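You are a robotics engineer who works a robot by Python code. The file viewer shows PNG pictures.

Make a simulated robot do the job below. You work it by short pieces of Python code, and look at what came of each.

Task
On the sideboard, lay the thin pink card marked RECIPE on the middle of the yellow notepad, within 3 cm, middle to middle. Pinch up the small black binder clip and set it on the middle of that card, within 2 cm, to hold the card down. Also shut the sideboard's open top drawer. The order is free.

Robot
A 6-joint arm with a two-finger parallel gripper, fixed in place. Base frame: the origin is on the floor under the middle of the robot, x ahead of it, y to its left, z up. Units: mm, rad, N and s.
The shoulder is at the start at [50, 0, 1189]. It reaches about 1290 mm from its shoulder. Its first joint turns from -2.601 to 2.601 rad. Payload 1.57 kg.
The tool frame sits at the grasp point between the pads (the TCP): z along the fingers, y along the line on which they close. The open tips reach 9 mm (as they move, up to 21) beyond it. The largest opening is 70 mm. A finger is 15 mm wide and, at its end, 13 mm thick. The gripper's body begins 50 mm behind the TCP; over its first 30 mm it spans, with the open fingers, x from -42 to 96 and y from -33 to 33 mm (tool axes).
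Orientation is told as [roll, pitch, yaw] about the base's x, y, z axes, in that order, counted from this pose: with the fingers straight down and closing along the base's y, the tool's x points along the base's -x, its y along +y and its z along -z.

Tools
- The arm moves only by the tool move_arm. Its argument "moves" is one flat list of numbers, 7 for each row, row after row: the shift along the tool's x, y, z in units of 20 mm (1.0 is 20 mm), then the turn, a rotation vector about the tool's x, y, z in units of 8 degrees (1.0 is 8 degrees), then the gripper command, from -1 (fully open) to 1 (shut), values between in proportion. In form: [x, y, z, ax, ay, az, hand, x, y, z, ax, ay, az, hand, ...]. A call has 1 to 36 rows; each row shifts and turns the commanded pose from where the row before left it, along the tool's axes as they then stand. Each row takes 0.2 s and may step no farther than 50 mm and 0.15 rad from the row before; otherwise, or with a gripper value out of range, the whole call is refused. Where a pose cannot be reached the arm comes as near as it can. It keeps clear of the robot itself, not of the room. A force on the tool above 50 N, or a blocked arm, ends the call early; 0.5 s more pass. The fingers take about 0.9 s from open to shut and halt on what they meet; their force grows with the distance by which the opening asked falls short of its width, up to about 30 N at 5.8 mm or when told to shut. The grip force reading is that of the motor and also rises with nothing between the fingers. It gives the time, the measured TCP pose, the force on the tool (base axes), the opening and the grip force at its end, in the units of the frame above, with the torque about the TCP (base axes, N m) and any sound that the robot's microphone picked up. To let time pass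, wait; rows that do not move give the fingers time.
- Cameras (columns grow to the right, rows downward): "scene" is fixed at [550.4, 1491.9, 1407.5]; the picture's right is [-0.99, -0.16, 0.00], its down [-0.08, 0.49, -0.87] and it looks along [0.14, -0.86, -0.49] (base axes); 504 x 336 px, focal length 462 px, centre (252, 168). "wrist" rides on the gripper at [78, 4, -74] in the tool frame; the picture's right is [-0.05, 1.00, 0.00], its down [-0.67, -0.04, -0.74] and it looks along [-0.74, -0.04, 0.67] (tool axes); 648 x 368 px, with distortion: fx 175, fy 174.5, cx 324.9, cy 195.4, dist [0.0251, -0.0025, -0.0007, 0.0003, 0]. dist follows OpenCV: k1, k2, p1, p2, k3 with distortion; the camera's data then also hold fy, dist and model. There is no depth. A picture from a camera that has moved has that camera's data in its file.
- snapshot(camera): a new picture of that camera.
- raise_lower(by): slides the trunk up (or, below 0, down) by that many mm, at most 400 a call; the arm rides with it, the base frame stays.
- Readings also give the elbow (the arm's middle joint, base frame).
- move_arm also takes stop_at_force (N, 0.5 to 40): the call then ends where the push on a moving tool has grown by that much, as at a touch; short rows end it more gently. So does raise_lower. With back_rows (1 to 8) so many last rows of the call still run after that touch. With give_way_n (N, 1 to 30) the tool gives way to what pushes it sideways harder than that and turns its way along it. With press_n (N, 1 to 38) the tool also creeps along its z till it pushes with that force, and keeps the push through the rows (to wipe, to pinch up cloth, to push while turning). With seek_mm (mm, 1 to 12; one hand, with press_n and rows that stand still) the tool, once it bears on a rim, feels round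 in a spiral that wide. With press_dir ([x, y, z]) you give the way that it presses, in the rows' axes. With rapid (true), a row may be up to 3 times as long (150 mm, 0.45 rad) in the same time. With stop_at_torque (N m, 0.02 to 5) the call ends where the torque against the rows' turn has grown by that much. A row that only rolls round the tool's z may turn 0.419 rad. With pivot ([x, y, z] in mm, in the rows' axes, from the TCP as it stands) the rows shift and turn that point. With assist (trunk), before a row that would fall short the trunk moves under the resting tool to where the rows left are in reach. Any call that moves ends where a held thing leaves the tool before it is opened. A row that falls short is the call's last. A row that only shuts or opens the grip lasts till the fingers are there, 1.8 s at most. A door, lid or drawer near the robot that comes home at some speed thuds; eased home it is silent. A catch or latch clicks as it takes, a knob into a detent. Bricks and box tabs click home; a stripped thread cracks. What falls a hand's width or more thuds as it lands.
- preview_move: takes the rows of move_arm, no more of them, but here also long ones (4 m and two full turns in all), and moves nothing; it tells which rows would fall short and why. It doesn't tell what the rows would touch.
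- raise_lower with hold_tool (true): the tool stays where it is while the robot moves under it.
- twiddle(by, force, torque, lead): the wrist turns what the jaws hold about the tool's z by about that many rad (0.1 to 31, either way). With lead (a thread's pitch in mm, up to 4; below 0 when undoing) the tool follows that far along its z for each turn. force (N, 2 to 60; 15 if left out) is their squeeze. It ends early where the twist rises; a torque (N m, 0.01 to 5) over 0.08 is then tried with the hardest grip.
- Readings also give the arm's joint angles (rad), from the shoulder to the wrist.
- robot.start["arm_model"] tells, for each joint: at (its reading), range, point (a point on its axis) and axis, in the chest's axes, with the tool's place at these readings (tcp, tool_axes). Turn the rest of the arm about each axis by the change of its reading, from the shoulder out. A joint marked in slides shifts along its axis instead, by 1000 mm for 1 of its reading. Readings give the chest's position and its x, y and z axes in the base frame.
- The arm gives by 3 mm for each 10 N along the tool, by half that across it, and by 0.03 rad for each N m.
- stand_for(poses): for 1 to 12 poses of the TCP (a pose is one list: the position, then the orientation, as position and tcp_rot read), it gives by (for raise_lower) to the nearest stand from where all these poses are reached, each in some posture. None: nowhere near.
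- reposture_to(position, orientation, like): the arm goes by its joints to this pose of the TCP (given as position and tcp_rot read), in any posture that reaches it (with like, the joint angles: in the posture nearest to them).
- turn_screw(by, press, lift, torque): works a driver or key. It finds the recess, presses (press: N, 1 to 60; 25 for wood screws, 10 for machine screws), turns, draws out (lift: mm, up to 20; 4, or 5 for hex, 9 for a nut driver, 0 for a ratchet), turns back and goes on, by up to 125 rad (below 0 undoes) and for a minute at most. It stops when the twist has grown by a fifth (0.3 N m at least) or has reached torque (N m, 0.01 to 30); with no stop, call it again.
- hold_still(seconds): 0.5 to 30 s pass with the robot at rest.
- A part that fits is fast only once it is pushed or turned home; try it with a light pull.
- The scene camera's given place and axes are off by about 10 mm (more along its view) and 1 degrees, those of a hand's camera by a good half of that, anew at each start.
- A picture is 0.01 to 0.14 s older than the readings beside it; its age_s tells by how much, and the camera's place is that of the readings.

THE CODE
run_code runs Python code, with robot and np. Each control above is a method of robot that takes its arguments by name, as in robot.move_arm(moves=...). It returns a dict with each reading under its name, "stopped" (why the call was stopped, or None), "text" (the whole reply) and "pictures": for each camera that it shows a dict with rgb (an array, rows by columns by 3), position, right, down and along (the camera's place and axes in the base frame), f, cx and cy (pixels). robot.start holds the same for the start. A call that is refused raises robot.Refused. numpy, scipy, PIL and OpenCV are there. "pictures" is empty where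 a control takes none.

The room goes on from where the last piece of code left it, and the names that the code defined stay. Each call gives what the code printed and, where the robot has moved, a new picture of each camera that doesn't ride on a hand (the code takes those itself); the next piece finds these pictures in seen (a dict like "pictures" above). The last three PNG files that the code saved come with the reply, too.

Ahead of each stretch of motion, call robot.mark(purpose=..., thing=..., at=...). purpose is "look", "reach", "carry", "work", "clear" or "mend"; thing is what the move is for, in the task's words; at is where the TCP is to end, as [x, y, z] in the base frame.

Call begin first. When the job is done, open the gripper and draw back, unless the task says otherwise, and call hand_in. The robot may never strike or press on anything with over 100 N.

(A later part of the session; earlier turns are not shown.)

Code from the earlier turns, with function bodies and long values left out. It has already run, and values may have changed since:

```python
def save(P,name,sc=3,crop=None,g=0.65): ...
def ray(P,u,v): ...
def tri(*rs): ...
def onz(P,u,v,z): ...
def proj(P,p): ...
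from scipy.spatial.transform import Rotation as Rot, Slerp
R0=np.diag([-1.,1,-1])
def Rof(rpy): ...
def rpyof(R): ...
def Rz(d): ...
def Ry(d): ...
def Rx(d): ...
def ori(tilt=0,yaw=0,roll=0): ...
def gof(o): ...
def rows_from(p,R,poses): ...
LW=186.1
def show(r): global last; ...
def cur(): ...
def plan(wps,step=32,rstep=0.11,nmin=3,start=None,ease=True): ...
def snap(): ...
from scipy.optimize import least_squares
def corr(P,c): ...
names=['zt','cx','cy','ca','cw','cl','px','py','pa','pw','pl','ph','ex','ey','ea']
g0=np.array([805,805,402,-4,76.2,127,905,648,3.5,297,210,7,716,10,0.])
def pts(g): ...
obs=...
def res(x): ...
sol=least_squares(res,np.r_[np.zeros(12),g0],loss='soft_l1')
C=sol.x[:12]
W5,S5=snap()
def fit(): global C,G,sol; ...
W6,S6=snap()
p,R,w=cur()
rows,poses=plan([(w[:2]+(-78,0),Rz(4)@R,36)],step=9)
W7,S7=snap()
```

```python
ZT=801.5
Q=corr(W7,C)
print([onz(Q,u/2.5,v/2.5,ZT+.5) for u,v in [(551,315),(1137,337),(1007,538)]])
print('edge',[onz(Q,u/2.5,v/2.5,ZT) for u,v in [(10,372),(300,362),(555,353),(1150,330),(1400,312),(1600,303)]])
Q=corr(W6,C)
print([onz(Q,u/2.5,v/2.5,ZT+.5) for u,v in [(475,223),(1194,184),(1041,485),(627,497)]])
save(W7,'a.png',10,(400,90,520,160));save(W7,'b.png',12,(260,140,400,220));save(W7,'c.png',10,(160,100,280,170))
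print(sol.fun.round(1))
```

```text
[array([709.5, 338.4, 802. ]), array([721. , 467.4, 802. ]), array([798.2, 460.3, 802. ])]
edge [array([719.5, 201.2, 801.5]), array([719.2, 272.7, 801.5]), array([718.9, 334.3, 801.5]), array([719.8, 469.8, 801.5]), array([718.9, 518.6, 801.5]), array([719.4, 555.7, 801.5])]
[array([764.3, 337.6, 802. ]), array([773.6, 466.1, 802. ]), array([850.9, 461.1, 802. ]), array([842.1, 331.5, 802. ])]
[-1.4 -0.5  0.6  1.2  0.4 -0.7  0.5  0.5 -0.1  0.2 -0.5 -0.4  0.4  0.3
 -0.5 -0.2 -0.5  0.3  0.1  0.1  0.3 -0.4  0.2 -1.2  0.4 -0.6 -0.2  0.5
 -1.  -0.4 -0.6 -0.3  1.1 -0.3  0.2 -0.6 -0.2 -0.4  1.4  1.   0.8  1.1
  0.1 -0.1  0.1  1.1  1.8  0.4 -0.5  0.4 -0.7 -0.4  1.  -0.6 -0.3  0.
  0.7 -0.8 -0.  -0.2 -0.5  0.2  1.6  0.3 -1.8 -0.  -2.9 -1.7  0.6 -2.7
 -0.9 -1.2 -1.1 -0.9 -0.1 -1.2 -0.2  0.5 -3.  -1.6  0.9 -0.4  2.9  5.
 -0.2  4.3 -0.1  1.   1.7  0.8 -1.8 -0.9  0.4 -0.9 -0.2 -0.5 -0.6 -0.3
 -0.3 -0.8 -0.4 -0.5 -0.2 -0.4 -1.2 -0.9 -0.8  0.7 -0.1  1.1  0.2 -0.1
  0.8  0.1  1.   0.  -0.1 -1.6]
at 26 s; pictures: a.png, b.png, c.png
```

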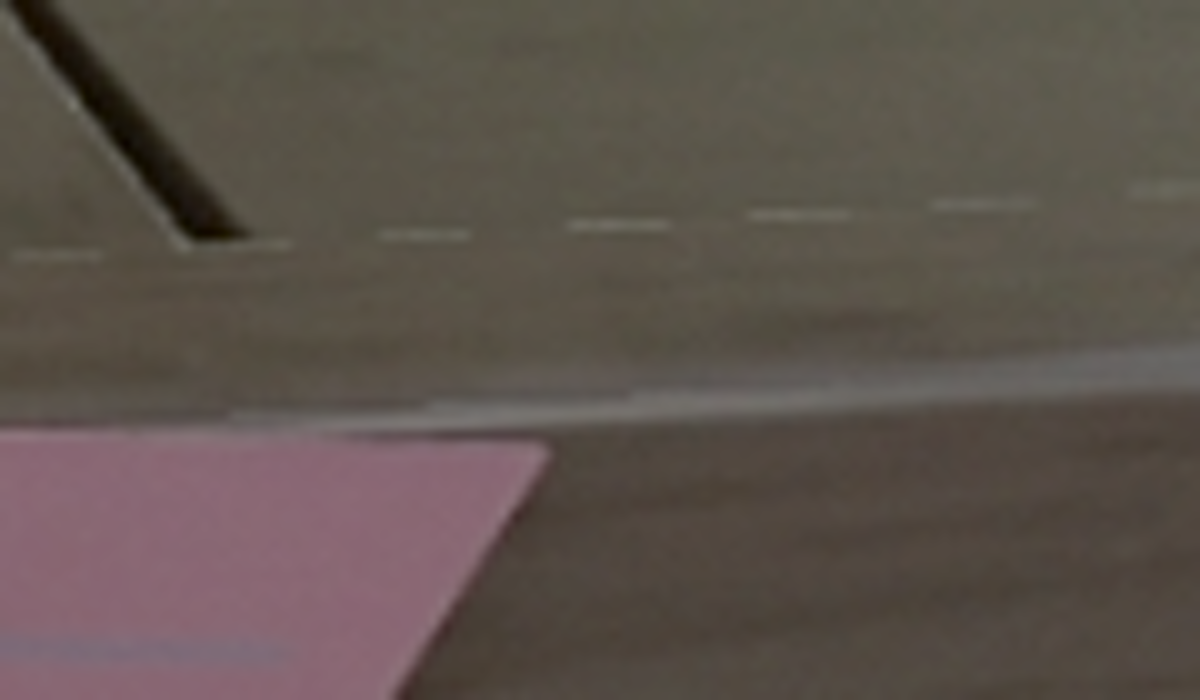

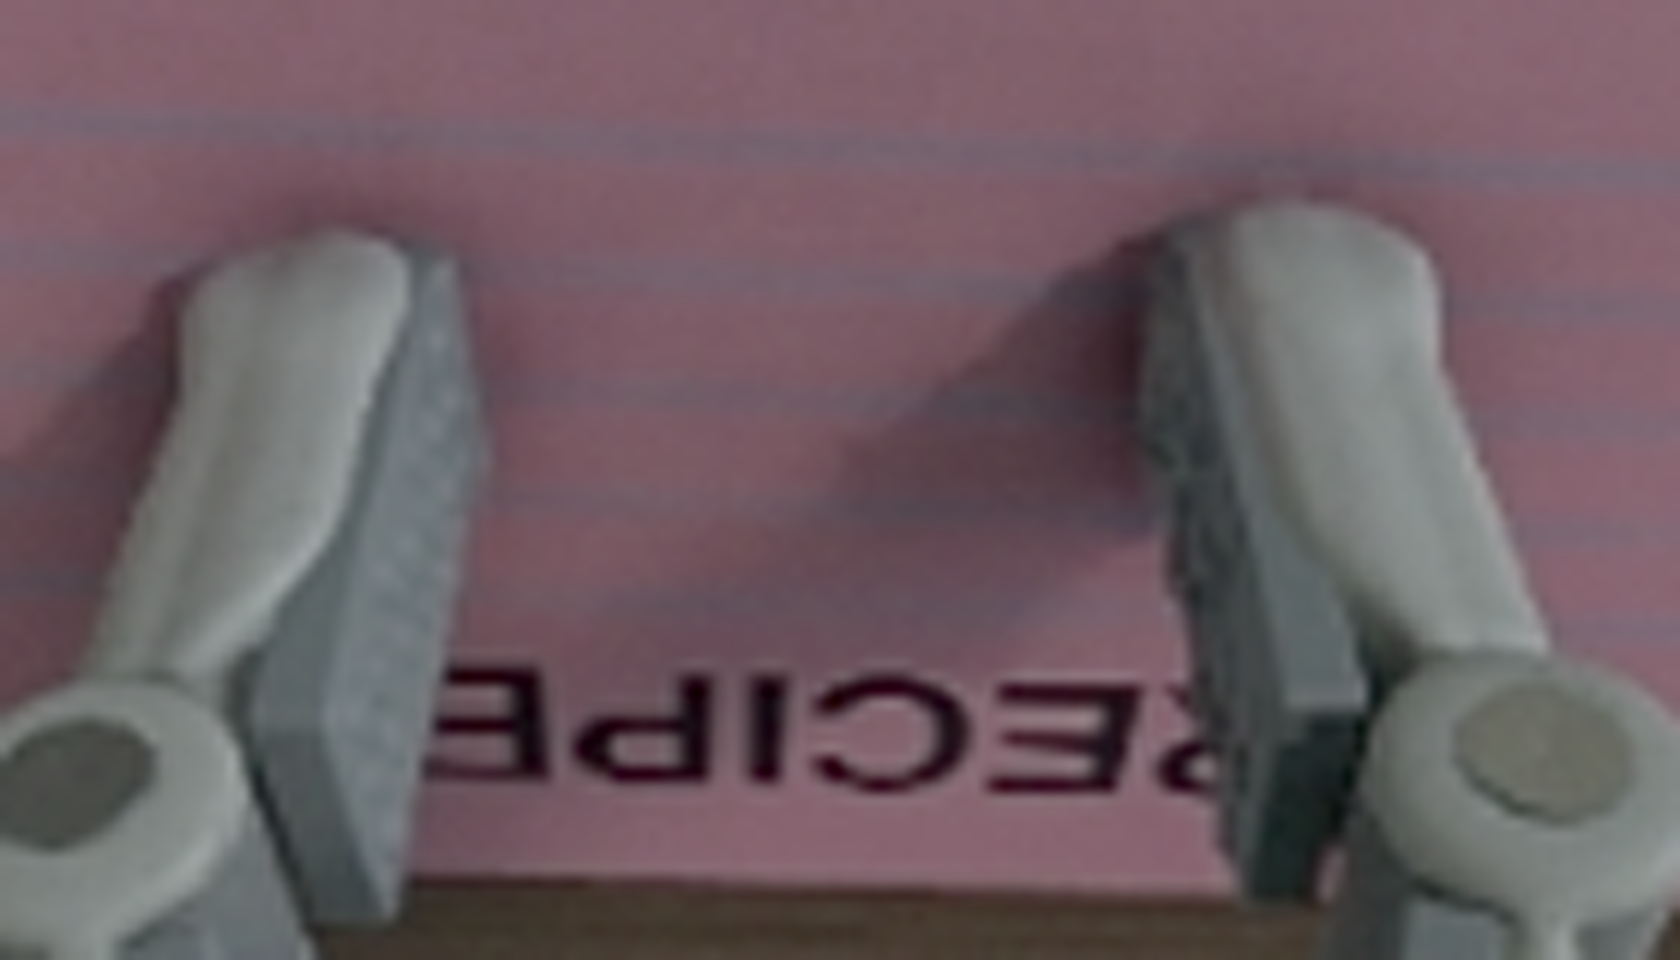

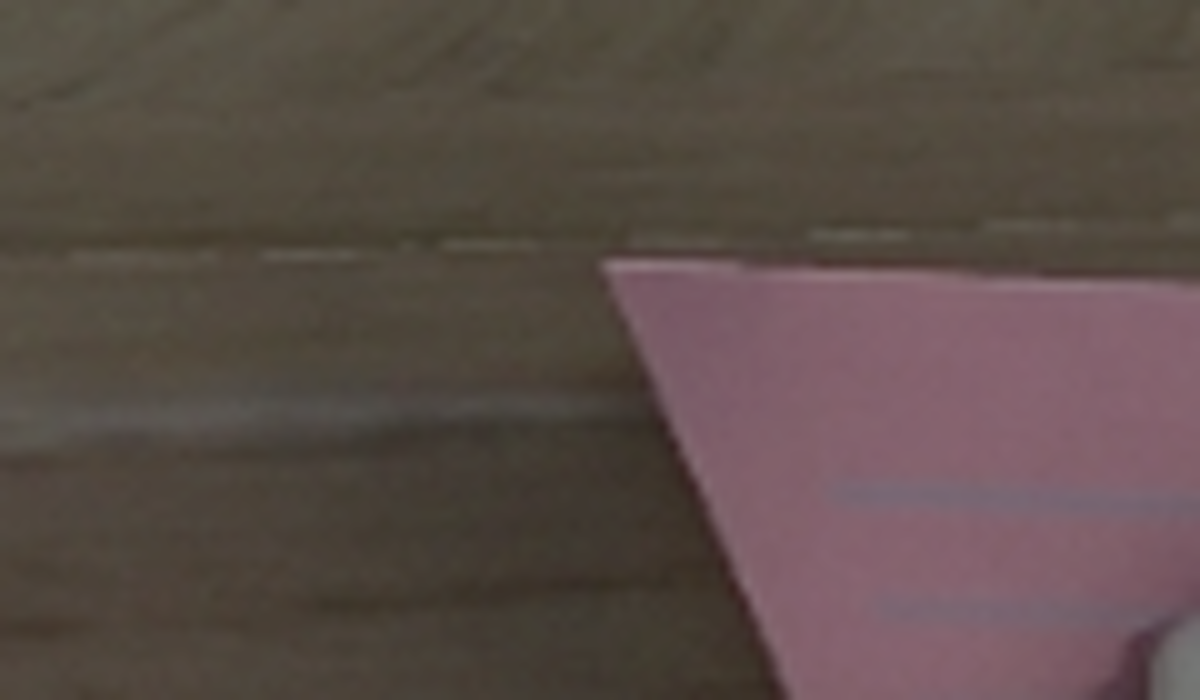

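```python
robot.mark(purpose="mend",thing="pink RECIPE card",at=[777,397,821])
r=show(robot.raise_lower(by=9))
rows,poses=plan([((777,397.5),ori(0,0),36)],step=25)
r=show(robot.move_arm(moves=rows))
r=show(robot.raise_lower(by=-12,stop_at_force=4))
W8,S8=snap()
robot.mark(purpose="work",thing="pink RECIPE card",at=[750,397,821])
p,R,w=cur()
rows,poses=plan([(w[:2]+(-27,0),R,36)],step=5)
r=show(robot.move_arm(moves=rows))
W9,S9=snap();save(W8,'w0.png',2.5);save(W9,'w.png',2.5);save(S9,'s.png',8,(190,100,320,200))
```

```text
time_s: 27.0
position: [738.9, 396.4, 831.5]
tcp_rot: [0.001, -0.004, -0.008]
force: [-0.6, -0.2, -0.2]
moment: [0.02, 0.03, -0.03]
opening: 36.0
grasp_force: 0.0
joint angles: [-0.522, 0.0, 0.145, 0.169, -0.002, -1.567, 0.529]
elbow: [653.5, 346.1, 1017.0]
trunk travel left (down, up): [-512.0, 458.0]
chest position: [0.7, -0.3, 1017.0]
chest axes: [[1.0, 0.0, -0.0001], [0.0, 1.0, 0.0], [0.0001, 0.0, 1.0]]
rows 4 max step 12.7 0.003 end [777.  397.5 831.5]
time_s: 28.1
position: [777.7, 398.3, 829.9]
tcp_rot: [0.001, -0.002, 0.002]
force: [0.4, 0.6, 0.3]
moment: [0.02, 0.0, 0.01]
opening: 36.0
grasp_force: 0.1
joint angles: [-0.501, 0.0, 0.162, 0.187, 0.0, -1.569, 0.499]
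elbow: [691.4, 350.3, 1018.3]
joints allow a turn about the tool's z of: [2.443, -3.491]
trunk travel left (down, up): [-512.0, 458.0]
chest position: [0.7, -0.3, 1016.8]
chest axes: [[1.0, 0.0, -0.0001], [0.0, 1.0, 0.0], [0.0001, 0.0, 1.0]]
time_s: 29.5
position: [778.1, 398.8, 821.8]
tcp_rot: [0.003, -0.004, 0.002]
force: [0.0, 0.5, 5.8]
moment: [0.0, 0.01, 0.0]
opening: 36.0
grasp_force: 0.6
joint angles: [-0.501, 0.0, 0.162, 0.187, 0.0, -1.567, 0.499]
elbow: [687.2, 347.5, 1006.5]
trunk travel left (down, up): [-503.0, 467.0]
chest position: [0.4, 0.4, 1007.5]
chest axes: [[1.0, 0.0, 0.0003], [0.0, 1.0, 0.0001], [-0.0003, -0.0001, 1.0]]
stopped: the force on the tool changed by as much as was asked; the commanded pose is now the measured one
rows 8 max step 4.5 0.0 end [751.1 398.8 821.8]
time_s: 31.5
position: [751.2, 397.3, 821.3]
tcp_rot: [0.001, -0.004, 0.002]
force: [3.2, 0.5, 7.6]
moment: [-0.02, -0.04, 0.03]
opening: 36.4
grasp_force: 1.1
joint angles: [-0.517, 0.0, 0.152, 0.175, -0.002, -1.567, 0.515]
elbow: [663.4, 347.1, 1006.4]
joints allow a turn about the tool's z of: [2.443, -3.491]
trunk travel left (down, up): [-503.0, 467.0]
chest position: [0.4, 0.3, 1007.5]
chest axes: [[1.0, 0.0, 0.0002], [0.0, 1.0, 0.0002], [-0.0002, -0.0002, 1.0]]
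at 32 s; pictures: scene, w0.png, w.png, s.png
```

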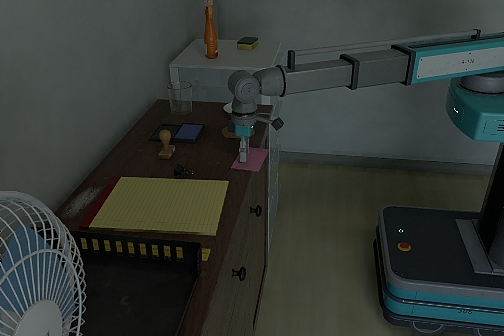

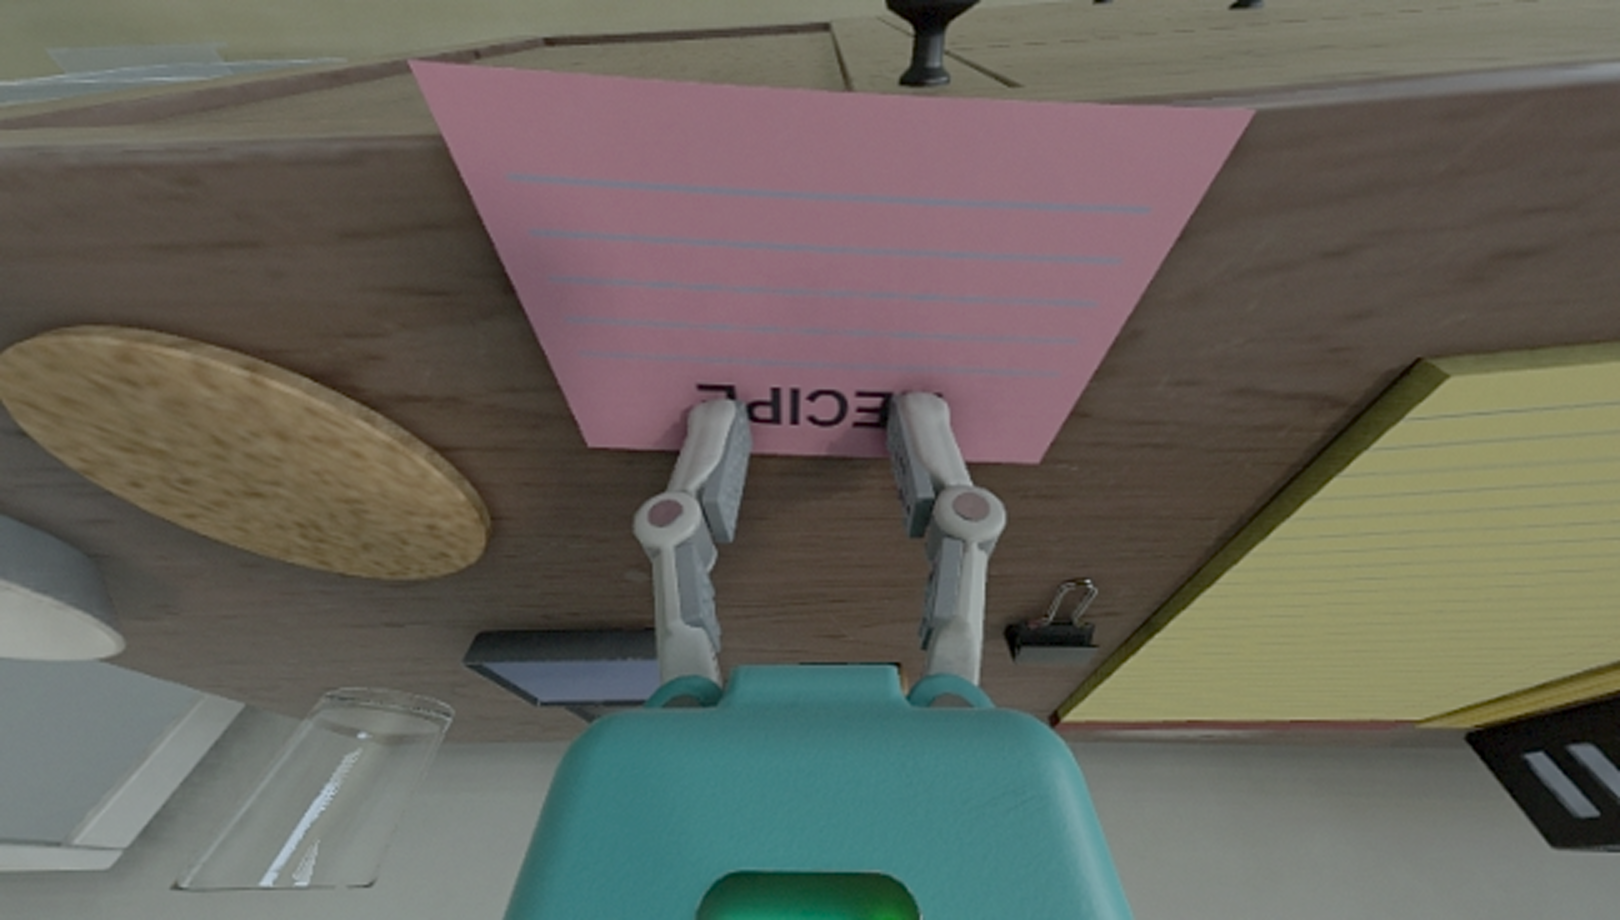

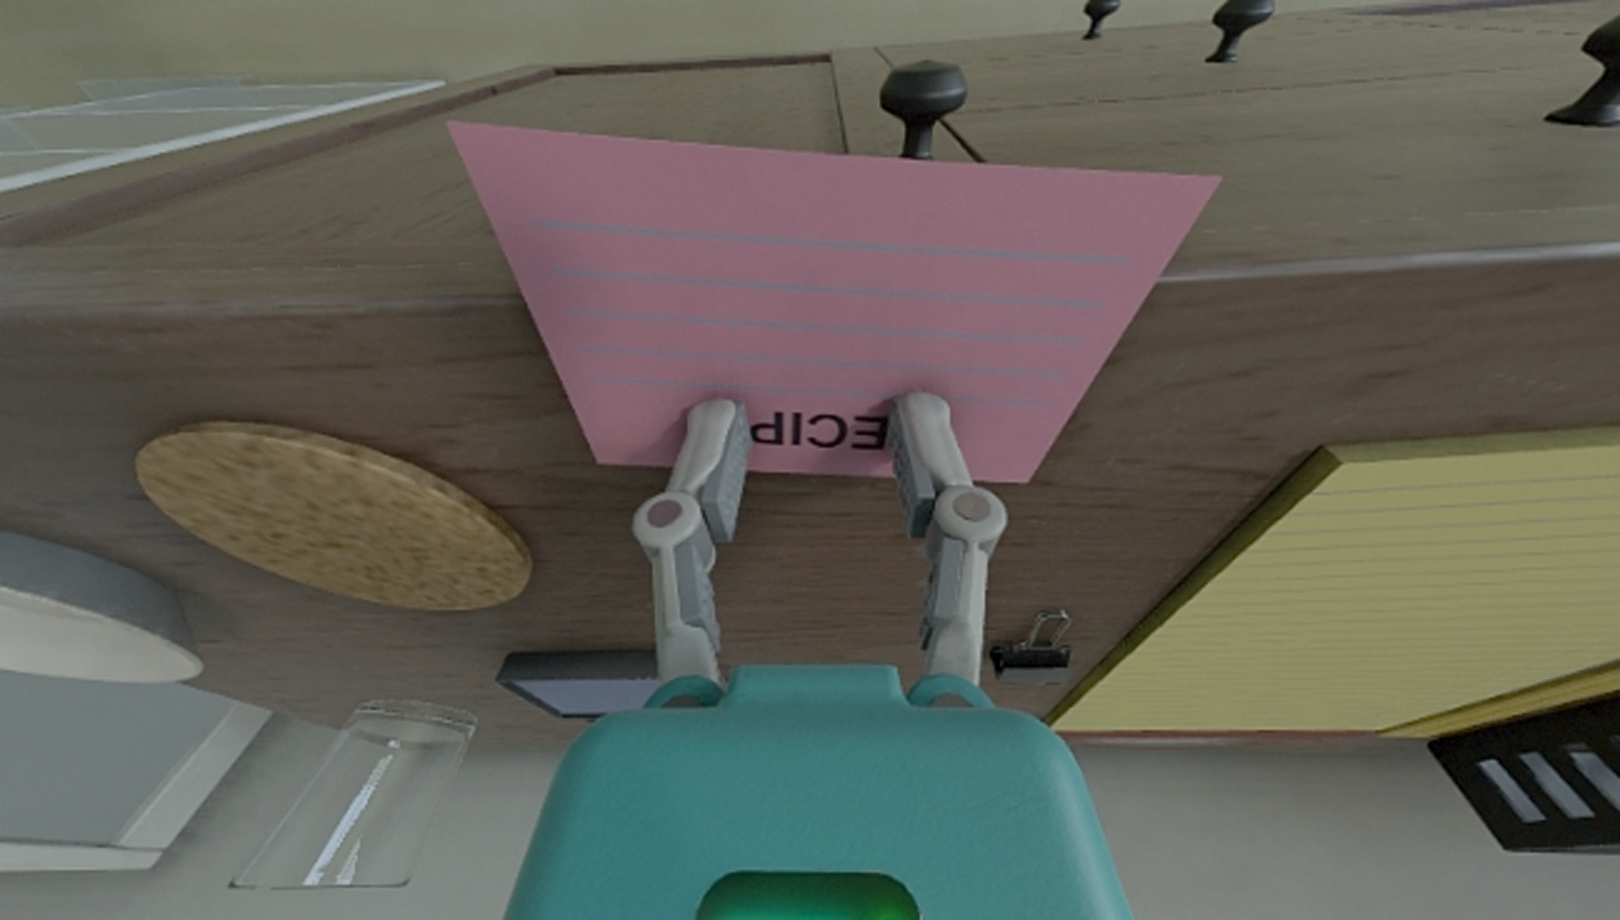

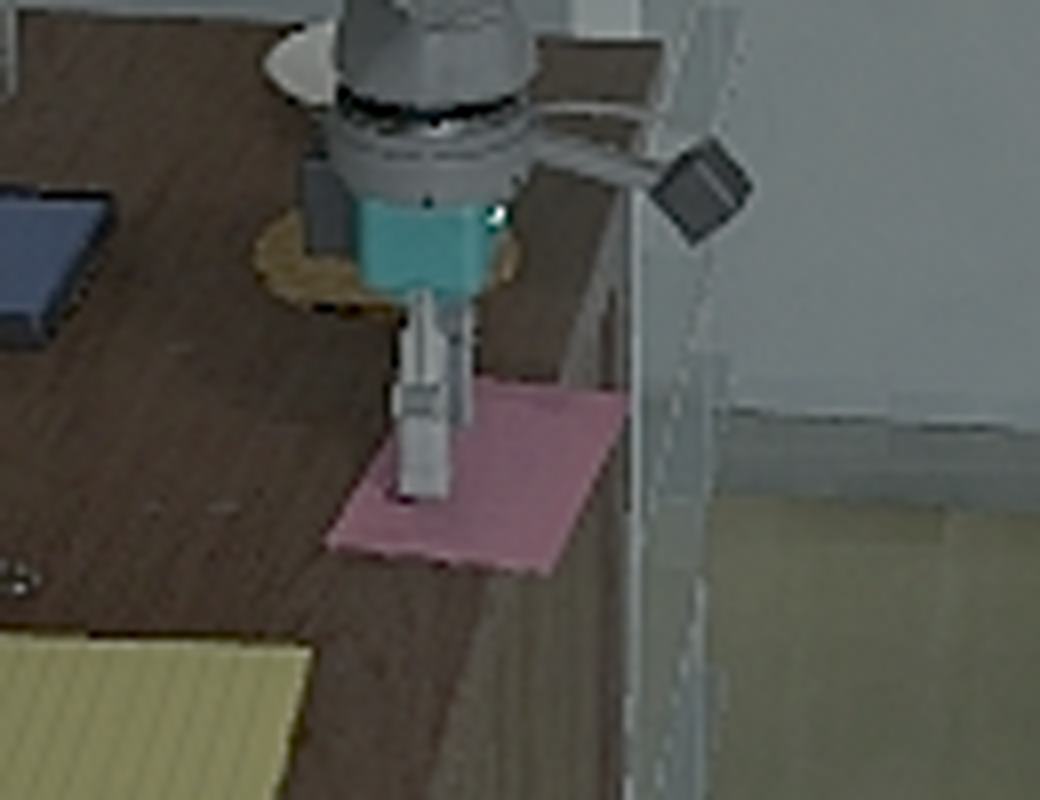

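```python
Q=corr(W9,C)
cc=np.array([onz(Q,u/2.5,v/2.5,ZT+.5) for u,v in [(446,121),(1222,177),(1028,482),(598,463)]]);print(cc,cc.mean(0),np.degrees(np.arctan2(-(cc[1]-cc[0])[0],(cc[1]-cc[0])[1])))
print('edge',[onz(Q,u/2.5,v/2.5,ZT) for u,v in [(10,322),(300,316),(520,308),(1170,280),(1400,266),(1600,257)]])
for roll in (-90,90):
    rows,poses=plan([((478,400),ori(90,0,roll),36)])
    print(robot.preview_move(moves=rows)['text'])
    print([(q+20*Qr[:,2]).round().tolist() for q,Qr,g in poses])
def joints(w,R):
    a=np.arctan2(w[1],w[0]-50);M=Rz(-np.degrees(a))@R@(Ry(-90)@R0).T
    e=Rot.from_matrix(M).as_euler('XYX');return np.round([-a,np.hypot(w[1],w[0]-50),e[0],-e[1],e[2]],2)
print(joints(cur()[2],cur()[1]))
for roll in (-90,90):
    print(joints((478,400),ori(90,0,roll)),joints((760,650),ori(35,4,roll)),joints((906,500),ori(0,0,roll)))
```

```text
[[689.2 340.4 802. ]
 [702.4 469.5 802. ]
 [779.7 461.9 802. ]
 [766.8 332.3 802. ]] [734.525 401.025 802.   ] -5.837994982877918
edge [array([720.4, 222.1, 801.5]), array([720.6, 286. , 801.5]), array([720. , 334.8, 801.5]), array([719.9, 470.9, 801.5]), array([719.7, 513.1, 801.5]), array([720.2, 548. , 801.5])]
rows 22 max step 19.6 0.105 end [ 664.1  400.  1007.4]
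every row is in reach
[[751.0, 393.0, 801.0], [750.0, 385.0, 802.0], [750.0, 374.0, 804.0], [750.0, 364.0, 808.0], [751.0, 356.0, 813.0], [752.0, 348.0, 820.0], [752.0, 342.0, 828.0], [753.0, 337.0, 837.0], [753.0, 333.0, 847.0], [753.0, 331.0, 858.0], [752.0, 330.0, 870.0], [750.0, 331.0, 883.0], [748.0, 333.0, 896.0], [744.0, 337.0, 910.0], [740.0, 343.0, 924.0], [734.0, 349.0, 939.0], [727.0, 357.0, 953.0], [718.0, 366.0, 967.0], [708.0, 377.0, 981.0], [697.0, 388.0, 995.0], [689.0, 396.0, 1003.0], [684.0, 400.0, 1007.0]]
rows 22 max step 19.5 0.105 end [ 664.1  400.  1007.4]
would fall short: row 21, 22 (row 21: joint 6 at its end (1 is at the shoulder); short by 12.0 mm and 0.07 rad; another posture of the arm reaches the last pose; with assist the robot looks for a place from which the rows are in reach)
[[751.0, 401.0, 801.0], [750.0, 410.0, 802.0], [750.0, 421.0, 804.0], [750.0, 431.0, 808.0], [751.0, 440.0, 813.0], [752.0, 448.0, 820.0], [752.0, 455.0, 828.0], [753.0, 460.0, 837.0], [753.0, 464.0, 847.0], [753.0, 466.0, 858.0], [752.0, 467.0, 870.0], [750.0, 467.0, 883.0], [748.0, 465.0, 897.0], [744.0, 461.0, 910.0], [740.0, 456.0, 925.0], [734.0, 450.0, 939.0], [727.0, 442.0, 953.0], [718.0, 433.0, 967.0], [708.0, 423.0, 981.0], [697.0, 412.0, 995.0], [689.0, 404.0, 1003.0], [684.0, 400.0, 1007.0]]
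[-5.2000e-01  8.0519e+02 -0.0000e+00 -1.5700e+00  5.1000e-01]
[ -0.75 585.82  -1.57  -0.75  -0.  ] [-7.400e-01  9.626e+02 -4.100e-01 -1.110e+00 -8.000e-01] [-5.3000e-01  9.9133e+02  0.0000e+00 -1.5700e+00 -1.0400e+00]
[ -0.75 585.82  -1.57  -0.75   3.14] [-7.400e-01  9.626e+02 -4.100e-01 -1.110e+00  2.340e+00] [-5.3000e-01  9.9133e+02 -0.0000e+00 -1.5700e+00  2.1000e+00]
at 32 s; pictures: scene
```

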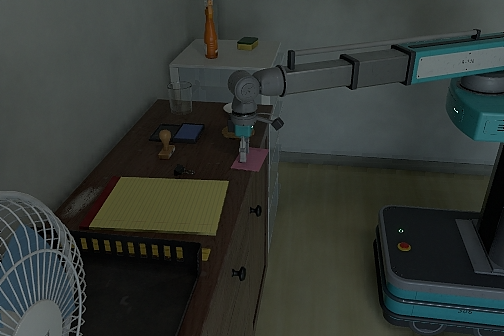

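```python
def plan2(wxy,e0,e1,o,step=32,rstep=0.12,bulge=None):
    p,R,w=cur();e0=np.array(e0,float);e1=np.array(e1,float);wxy=np.array(wxy,float)
    n=int(np.ceil(max(np.linalg.norm(wxy-w[:2])/step,np.radians(np.linalg.norm(e1-e0))/rstep)))+2
    v=np.array([min(1,(i+1)/3,(n-i)/3) for i in range(n)]);s=np.cumsum(v)/v.sum()
    poses=[]
    for x in s:
        Qr=ori(*(e0+(e1-e0)*x));xy=w[:2]+(wxy-w[:2])*x
        if bulge is not None: xy=xy+np.array(bulge)*4*x*(1-x)
        poses.append((np.r_[xy,w[2]]+LW*Qr[:,2],Qr,gof(o)))
    rows=rows_from(p,R,poses);a=np.array(rows).reshape(-1,7)
    print('rows',n,'max step',(np.linalg.norm(a[:,:3],axis=1).max()*20).round(1),np.radians(np.linalg.norm(a[:,3:6],axis=1).max()*8).round(3),'end',poses[-1][0].round(1))
    return rows,poses
robot.mark(purpose="reach",thing="pink RECIPE card",at=[693,400,803])
r=show(robot.raise_lower(by=9))
rows,poses=plan2((477,422),(0,0,0),(90,-5.8,-90),36)
t=robot.preview_move(moves=rows)['text'];print(t)
assert t.startswith('every')
r=show(robot.move_arm(moves=rows))
Wa,Sa=snap()
save(Sa,'s.png',8,(190,100,320,200))
```

```text
time_s: 32.3
position: [750.2, 398.8, 830.4]
tcp_rot: [0.001, -0.002, 0.002]
force: [0.8, -0.2, 0.0]
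moment: [0.0, 0.02, -0.01]
opening: 35.9
grasp_force: 0.0
joint angles: [-0.518, 0.0, 0.15, 0.175, -0.002, -1.569, 0.517]
elbow: [661.0, 349.3, 1015.8]
trunk travel left (down, up): [-512.0, 458.0]
chest position: [0.3, 0.5, 1016.5]
chest axes: [[1.0, 0.0, -0.0001], [0.0, 1.0, -0.0001], [0.0001, 0.0001, 1.0]]
rows 21 max step 19.8 0.117 end [ 662.1  403.2 1016.5]
every row is in reach
time_s: 37.0
position: [661.8, 403.2, 1017.1]
tcp_rot: [-1.571, 0.003, 1.473]
force: [-0.9, 0.2, 0.0]
moment: [0.02, 0.04, -0.02]
opening: 35.9
grasp_force: 0.1
joint angles: [-0.778, 0.0, 0.049, 0.07, -1.571, -0.878, -0.002]
elbow: [405.8, 351.1, 1016.6]
joints allow a turn about the tool's z of: [2.967, -2.967]
trunk travel left (down, up): [-512.0, 458.0]
chest position: [0.2, 0.5, 1016.7]
chest axes: [[1.0, 0.0, 0.0], [0.0, 1.0, -0.0001], [0.0, 0.0001, 1.0]]
at 37 s; pictures: scene, s.png
```

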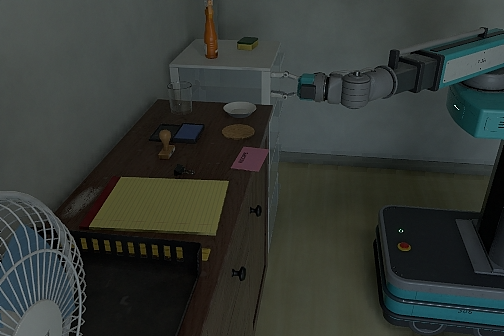

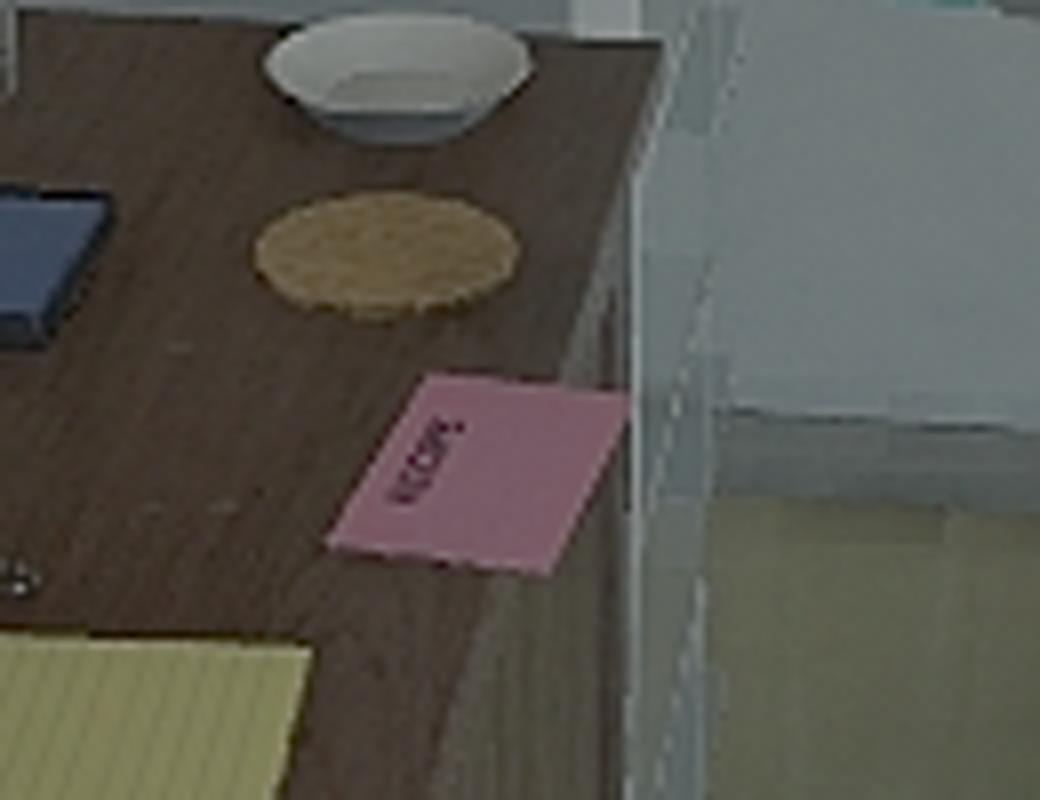

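```python
r=show(robot.raise_lower(by=-214))
Wb,Sb=snap()
save(Wb,'w.png',2.5);save(Wb,'w2.png',8,(250,110,400,230));save(Sb,'s.png',8,(190,100,320,200))
```

```text
time_s: 39.9
position: [661.1, 404.3, 803.2]
tcp_rot: [-1.569, 0.003, 1.473]
force: [0.1, 0.7, -0.3]
moment: [0.0, 0.01, 0.0]
opening: 35.9
grasp_force: 0.0
joint angles: [-0.78, 0.0, 0.049, 0.07, -1.569, -0.878, -0.002]
elbow: [401.9, 352.0, 804.4]
trunk travel left (down, up): [-298.0, 672.0]
chest position: [-0.0, 0.3, 803.7]
chest axes: [[1.0, 0.0, 0.0], [0.0, 1.0, 0.0], [0.0, 0.0, 1.0]]
at 40 s; pictures: scene, w.png, w2.png, s.png
```

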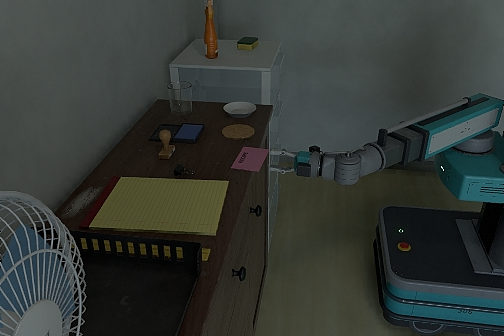

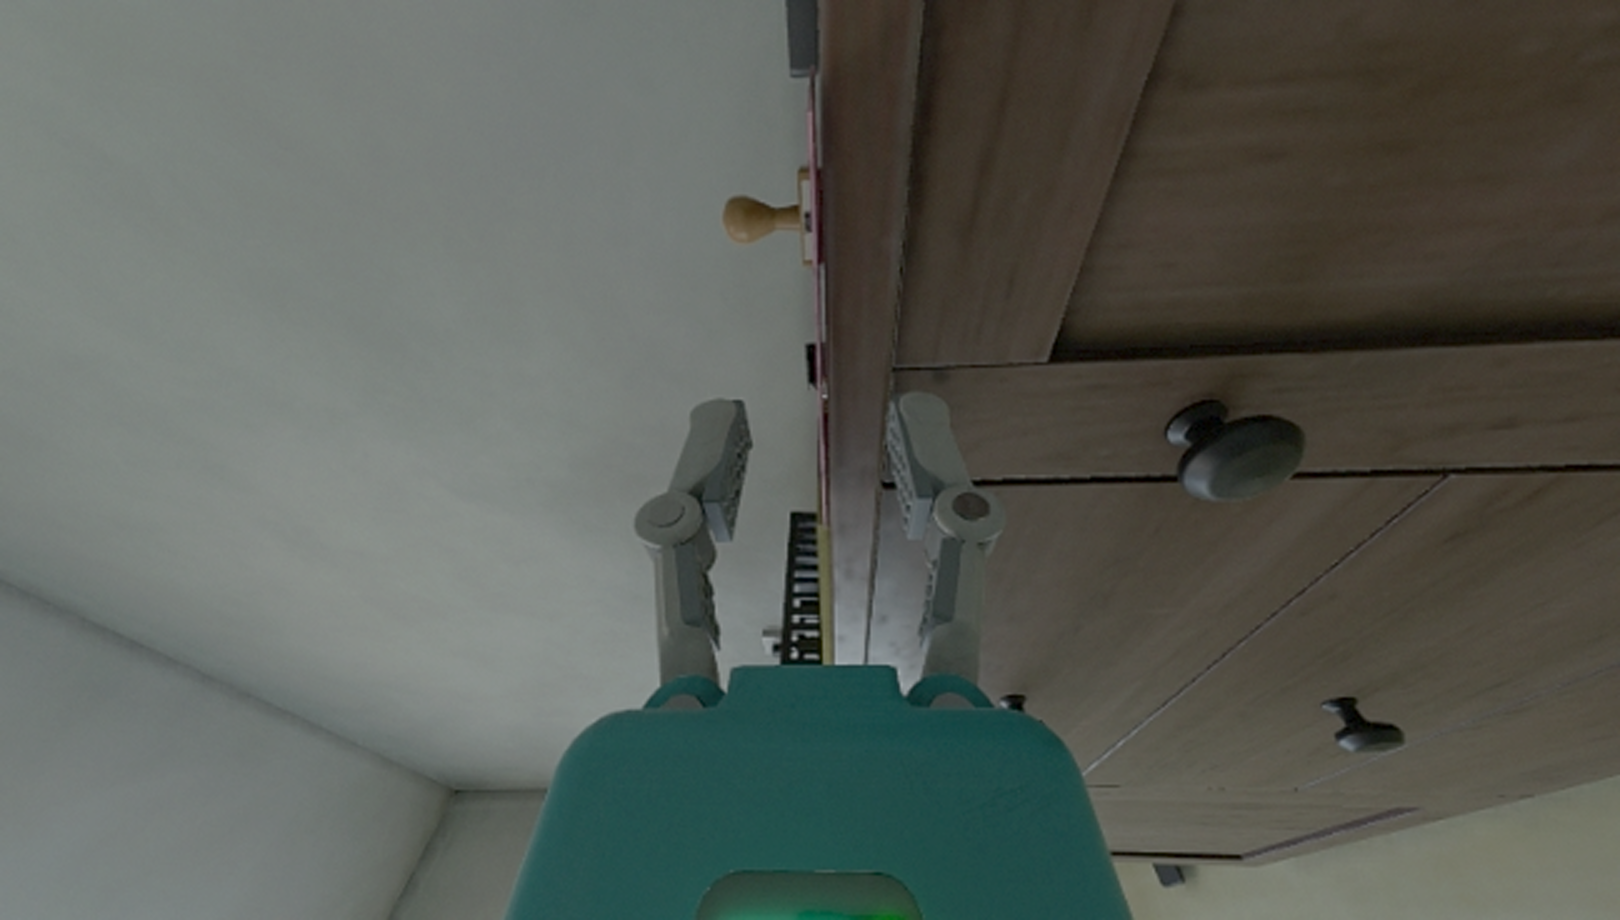

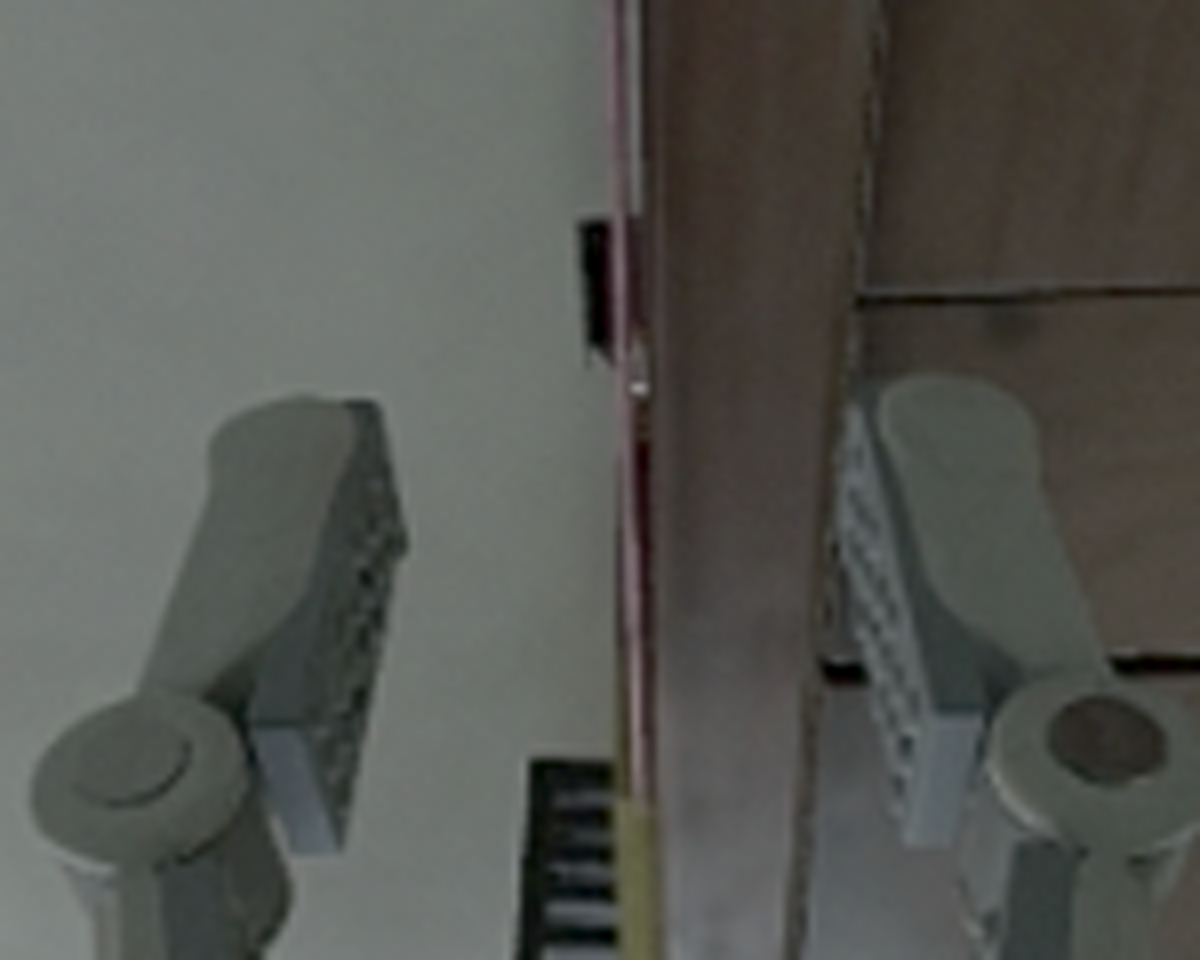

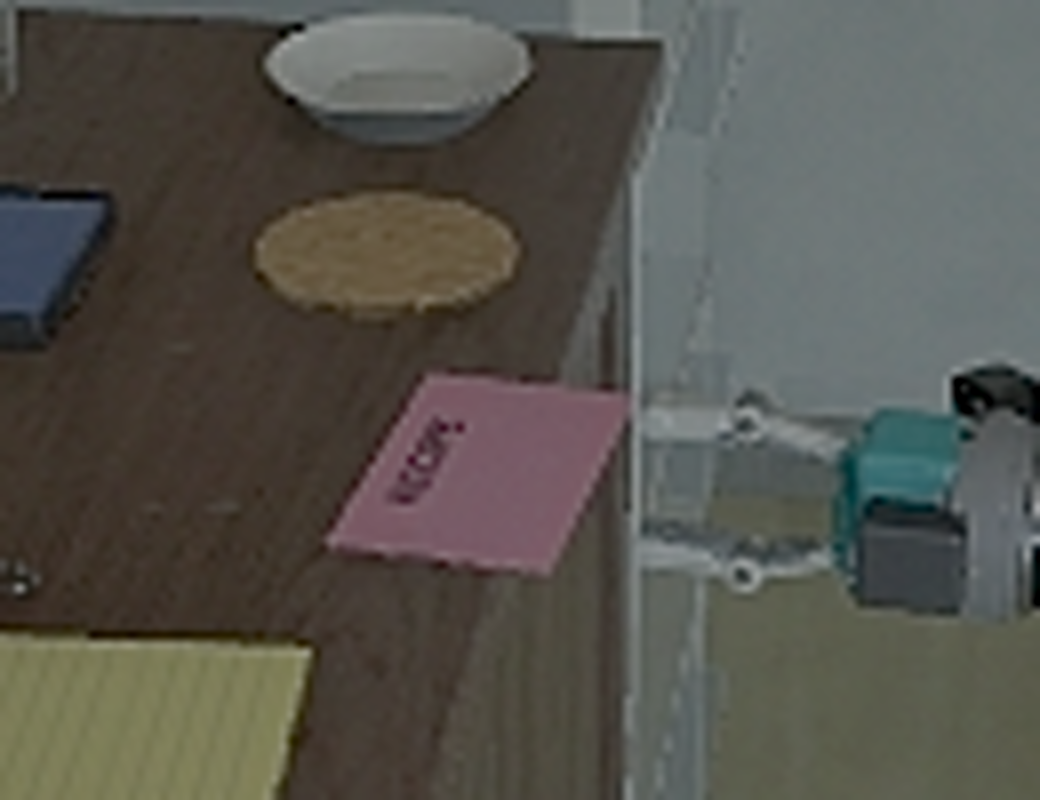

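```python
g=gof(36)
rows=[]
for d in (5,9,9,6,2.5): rows+=[0,0,d/20,0,0,0,g]
rows+=[0,0,0,0,0,0,1]
r=show(robot.move_arm(moves=rows))
Wc,Sc=snap()
save(Wc,'w.png',2.5);save(Wc,'w2.png',8,(250,110,400,230));save(Sc,'s.png',8,(190,100,320,200))
```

```text
time_s: 42.1
position: [693.1, 401.0, 802.8]
tcp_rot: [-1.571, 0.003, 1.473]
force: [-0.5, -0.2, 0.5]
moment: [-0.03, -0.02, 0.03]
opening: 2.1
grasp_force: 26.5
joint angles: [-0.74, 0.0, 0.059, 0.08, -1.571, -0.838, -0.002]
elbow: [434.9, 352.8, 802.6]
joints allow a turn about the tool's z of: [2.967, -2.967]
trunk travel left (down, up): [-298.0, 672.0]
chest position: [-0.0, 0.3, 803.7]
chest axes: [[1.0, 0.0, -0.0001], [0.0, 1.0, -0.0001], [0.0001, 0.0001, 1.0]]
at 42 s; pictures: scene, w.png, w2.png, s.png
```

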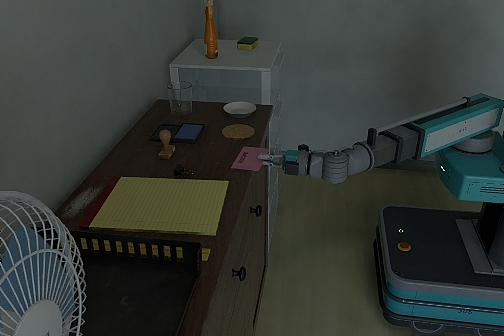

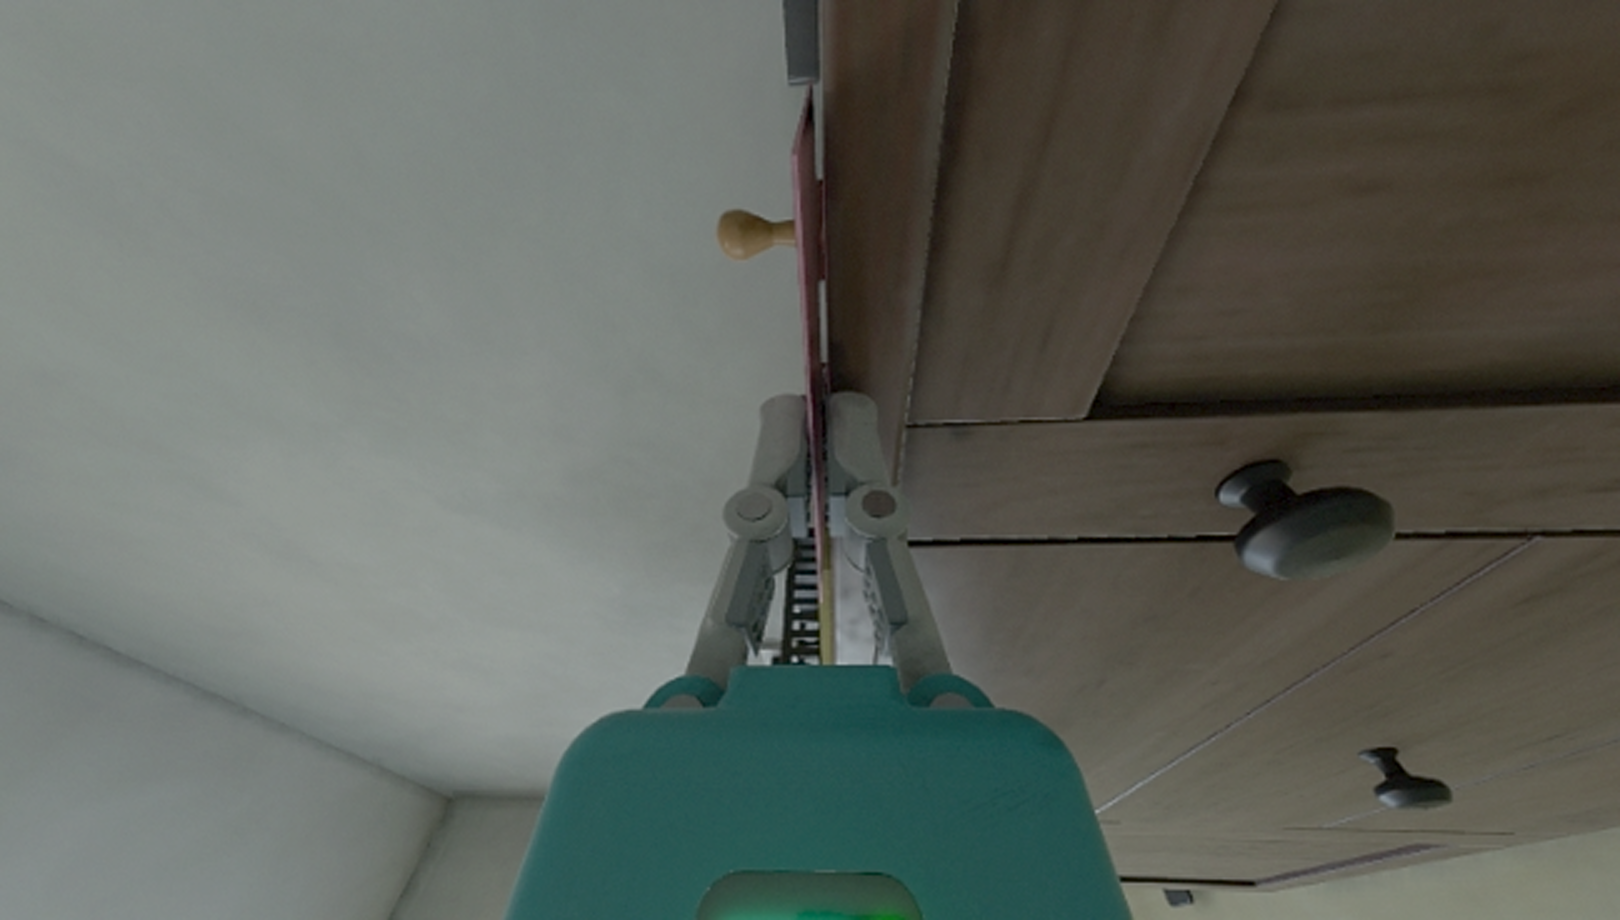

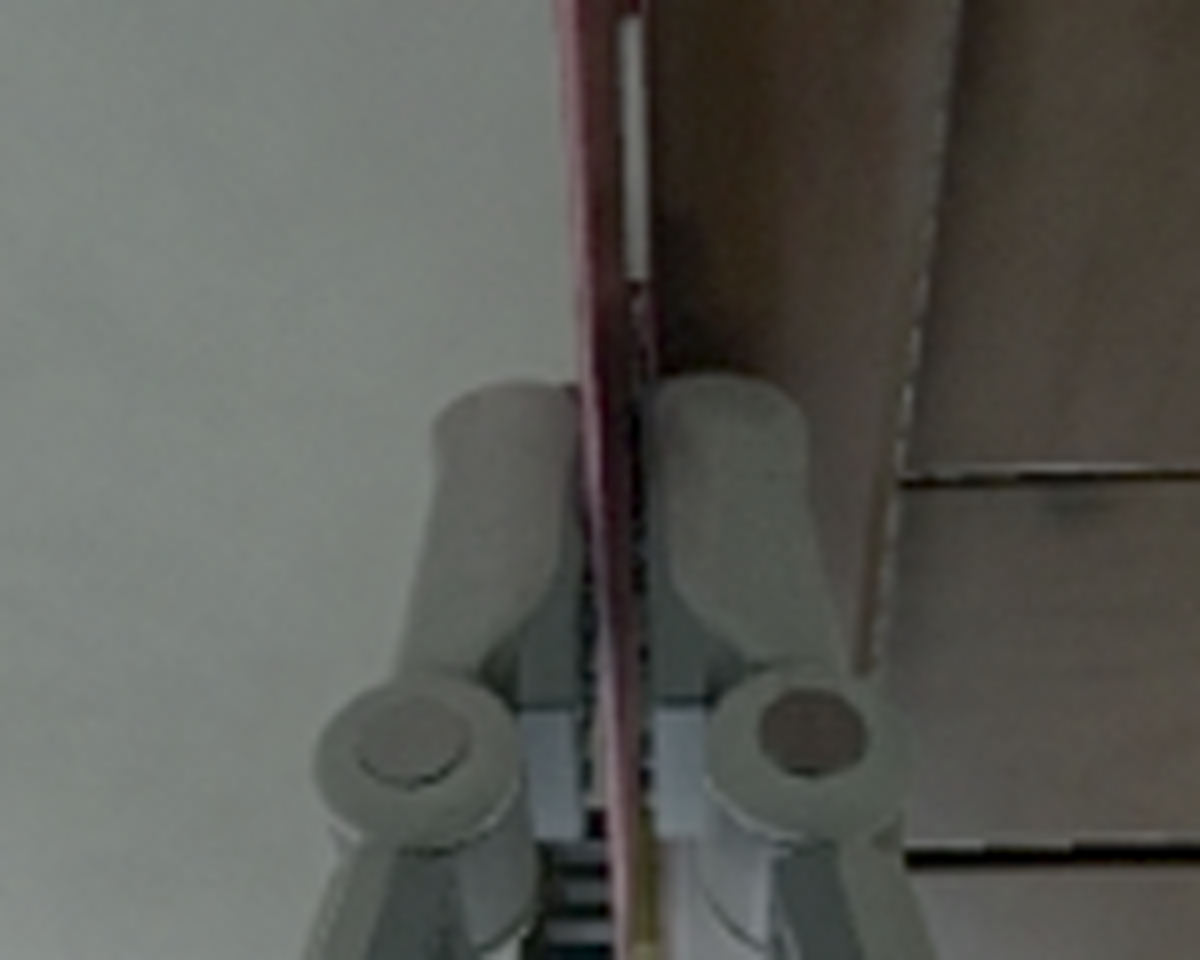

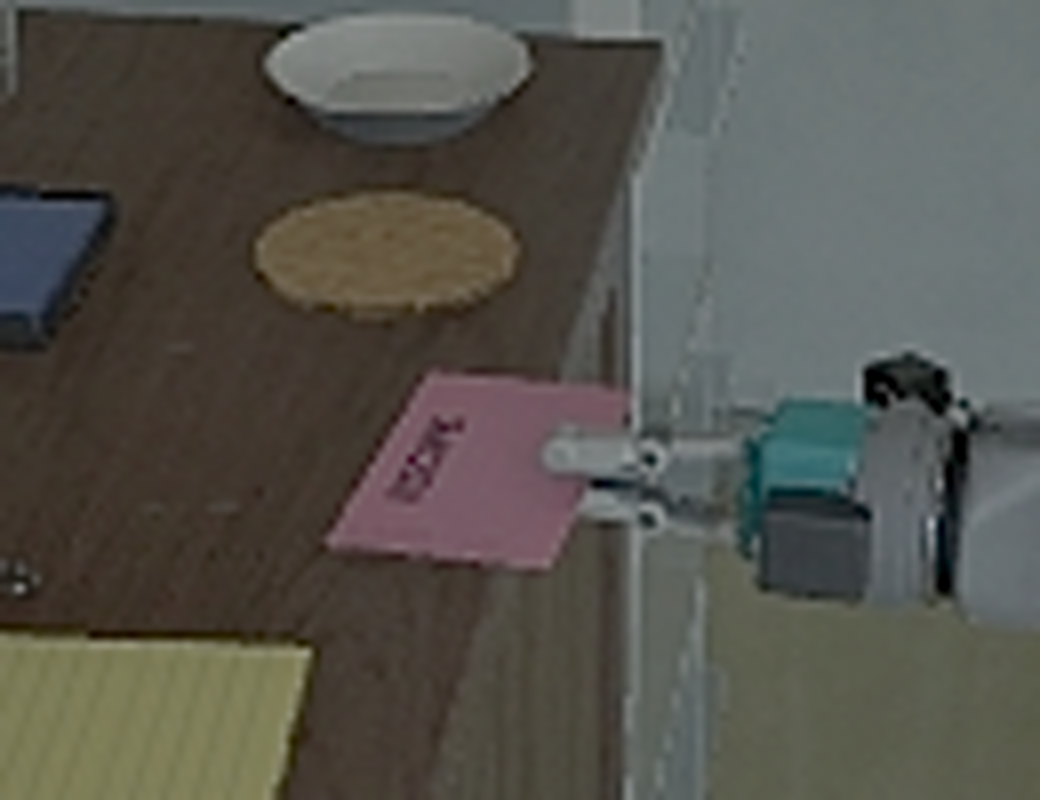

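```python
robot.mark(purpose="carry",thing="pink RECIPE card",at=[888,645,860])
r=show(robot.raise_lower(by=191))
Wd,Sd=snap()
rows,poses=plan2((746,636),(90,-5.8,-90),(50,3.7,-90),0,step=28)
t=robot.preview_move(moves=rows)['text'];print(t)
assert t.startswith('every') and not r['stopped']
r=show(robot.move_arm(moves=rows))
We,Se=snap()
save(We,'w.png',2.5);save(Se,'s.png',6,(60,80,280,260))
```

```text
time_s: 44.8
position: [694.0, 400.0, 992.9]
tcp_rot: [-1.567, 0.001, 1.475]
force: [-0.1, -0.3, -0.2]
moment: [0.02, 0.02, 0.0]
opening: 2.1
grasp_force: 27.2
joint angles: [-0.74, 0.0, 0.059, 0.08, -1.567, -0.838, -0.003]
elbow: [431.7, 351.7, 993.1]
trunk travel left (down, up): [-489.0, 481.0]
chest position: [-1.4, -0.5, 995.1]
chest axes: [[1.0, 0.0, -0.0001], [0.0, 1.0, -0.0001], [0.0001, 0.0001, 1.0]]
rows 14 max step 30.2 0.06 end [888.3 645.2 874. ]
every row is in reach
time_s: 48.1
position: [889.5, 643.3, 874.3]
tcp_rot: [-0.881, 0.002, 1.63]
force: [-0.4, -0.1, 0.1]
moment: [0.0, 0.0, 0.01]
opening: 2.1
grasp_force: 26.5
joint angles: [-0.74, 0.0, 0.222, 0.241, -0.653, -0.93, -0.668]
elbow: [670.4, 569.3, 991.3]
joints allow a turn about the tool's z of: [3.665, -2.269]
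trunk travel left (down, up): [-489.0, 481.0]
chest position: [-0.1, -0.1, 993.8]
chest axes: [[1.0, 0.0, -0.0001], [0.0, 1.0, -0.0001], [0.0001, 0.0001, 1.0]]
at 48 s; pictures: scene, w.png, s.png
```

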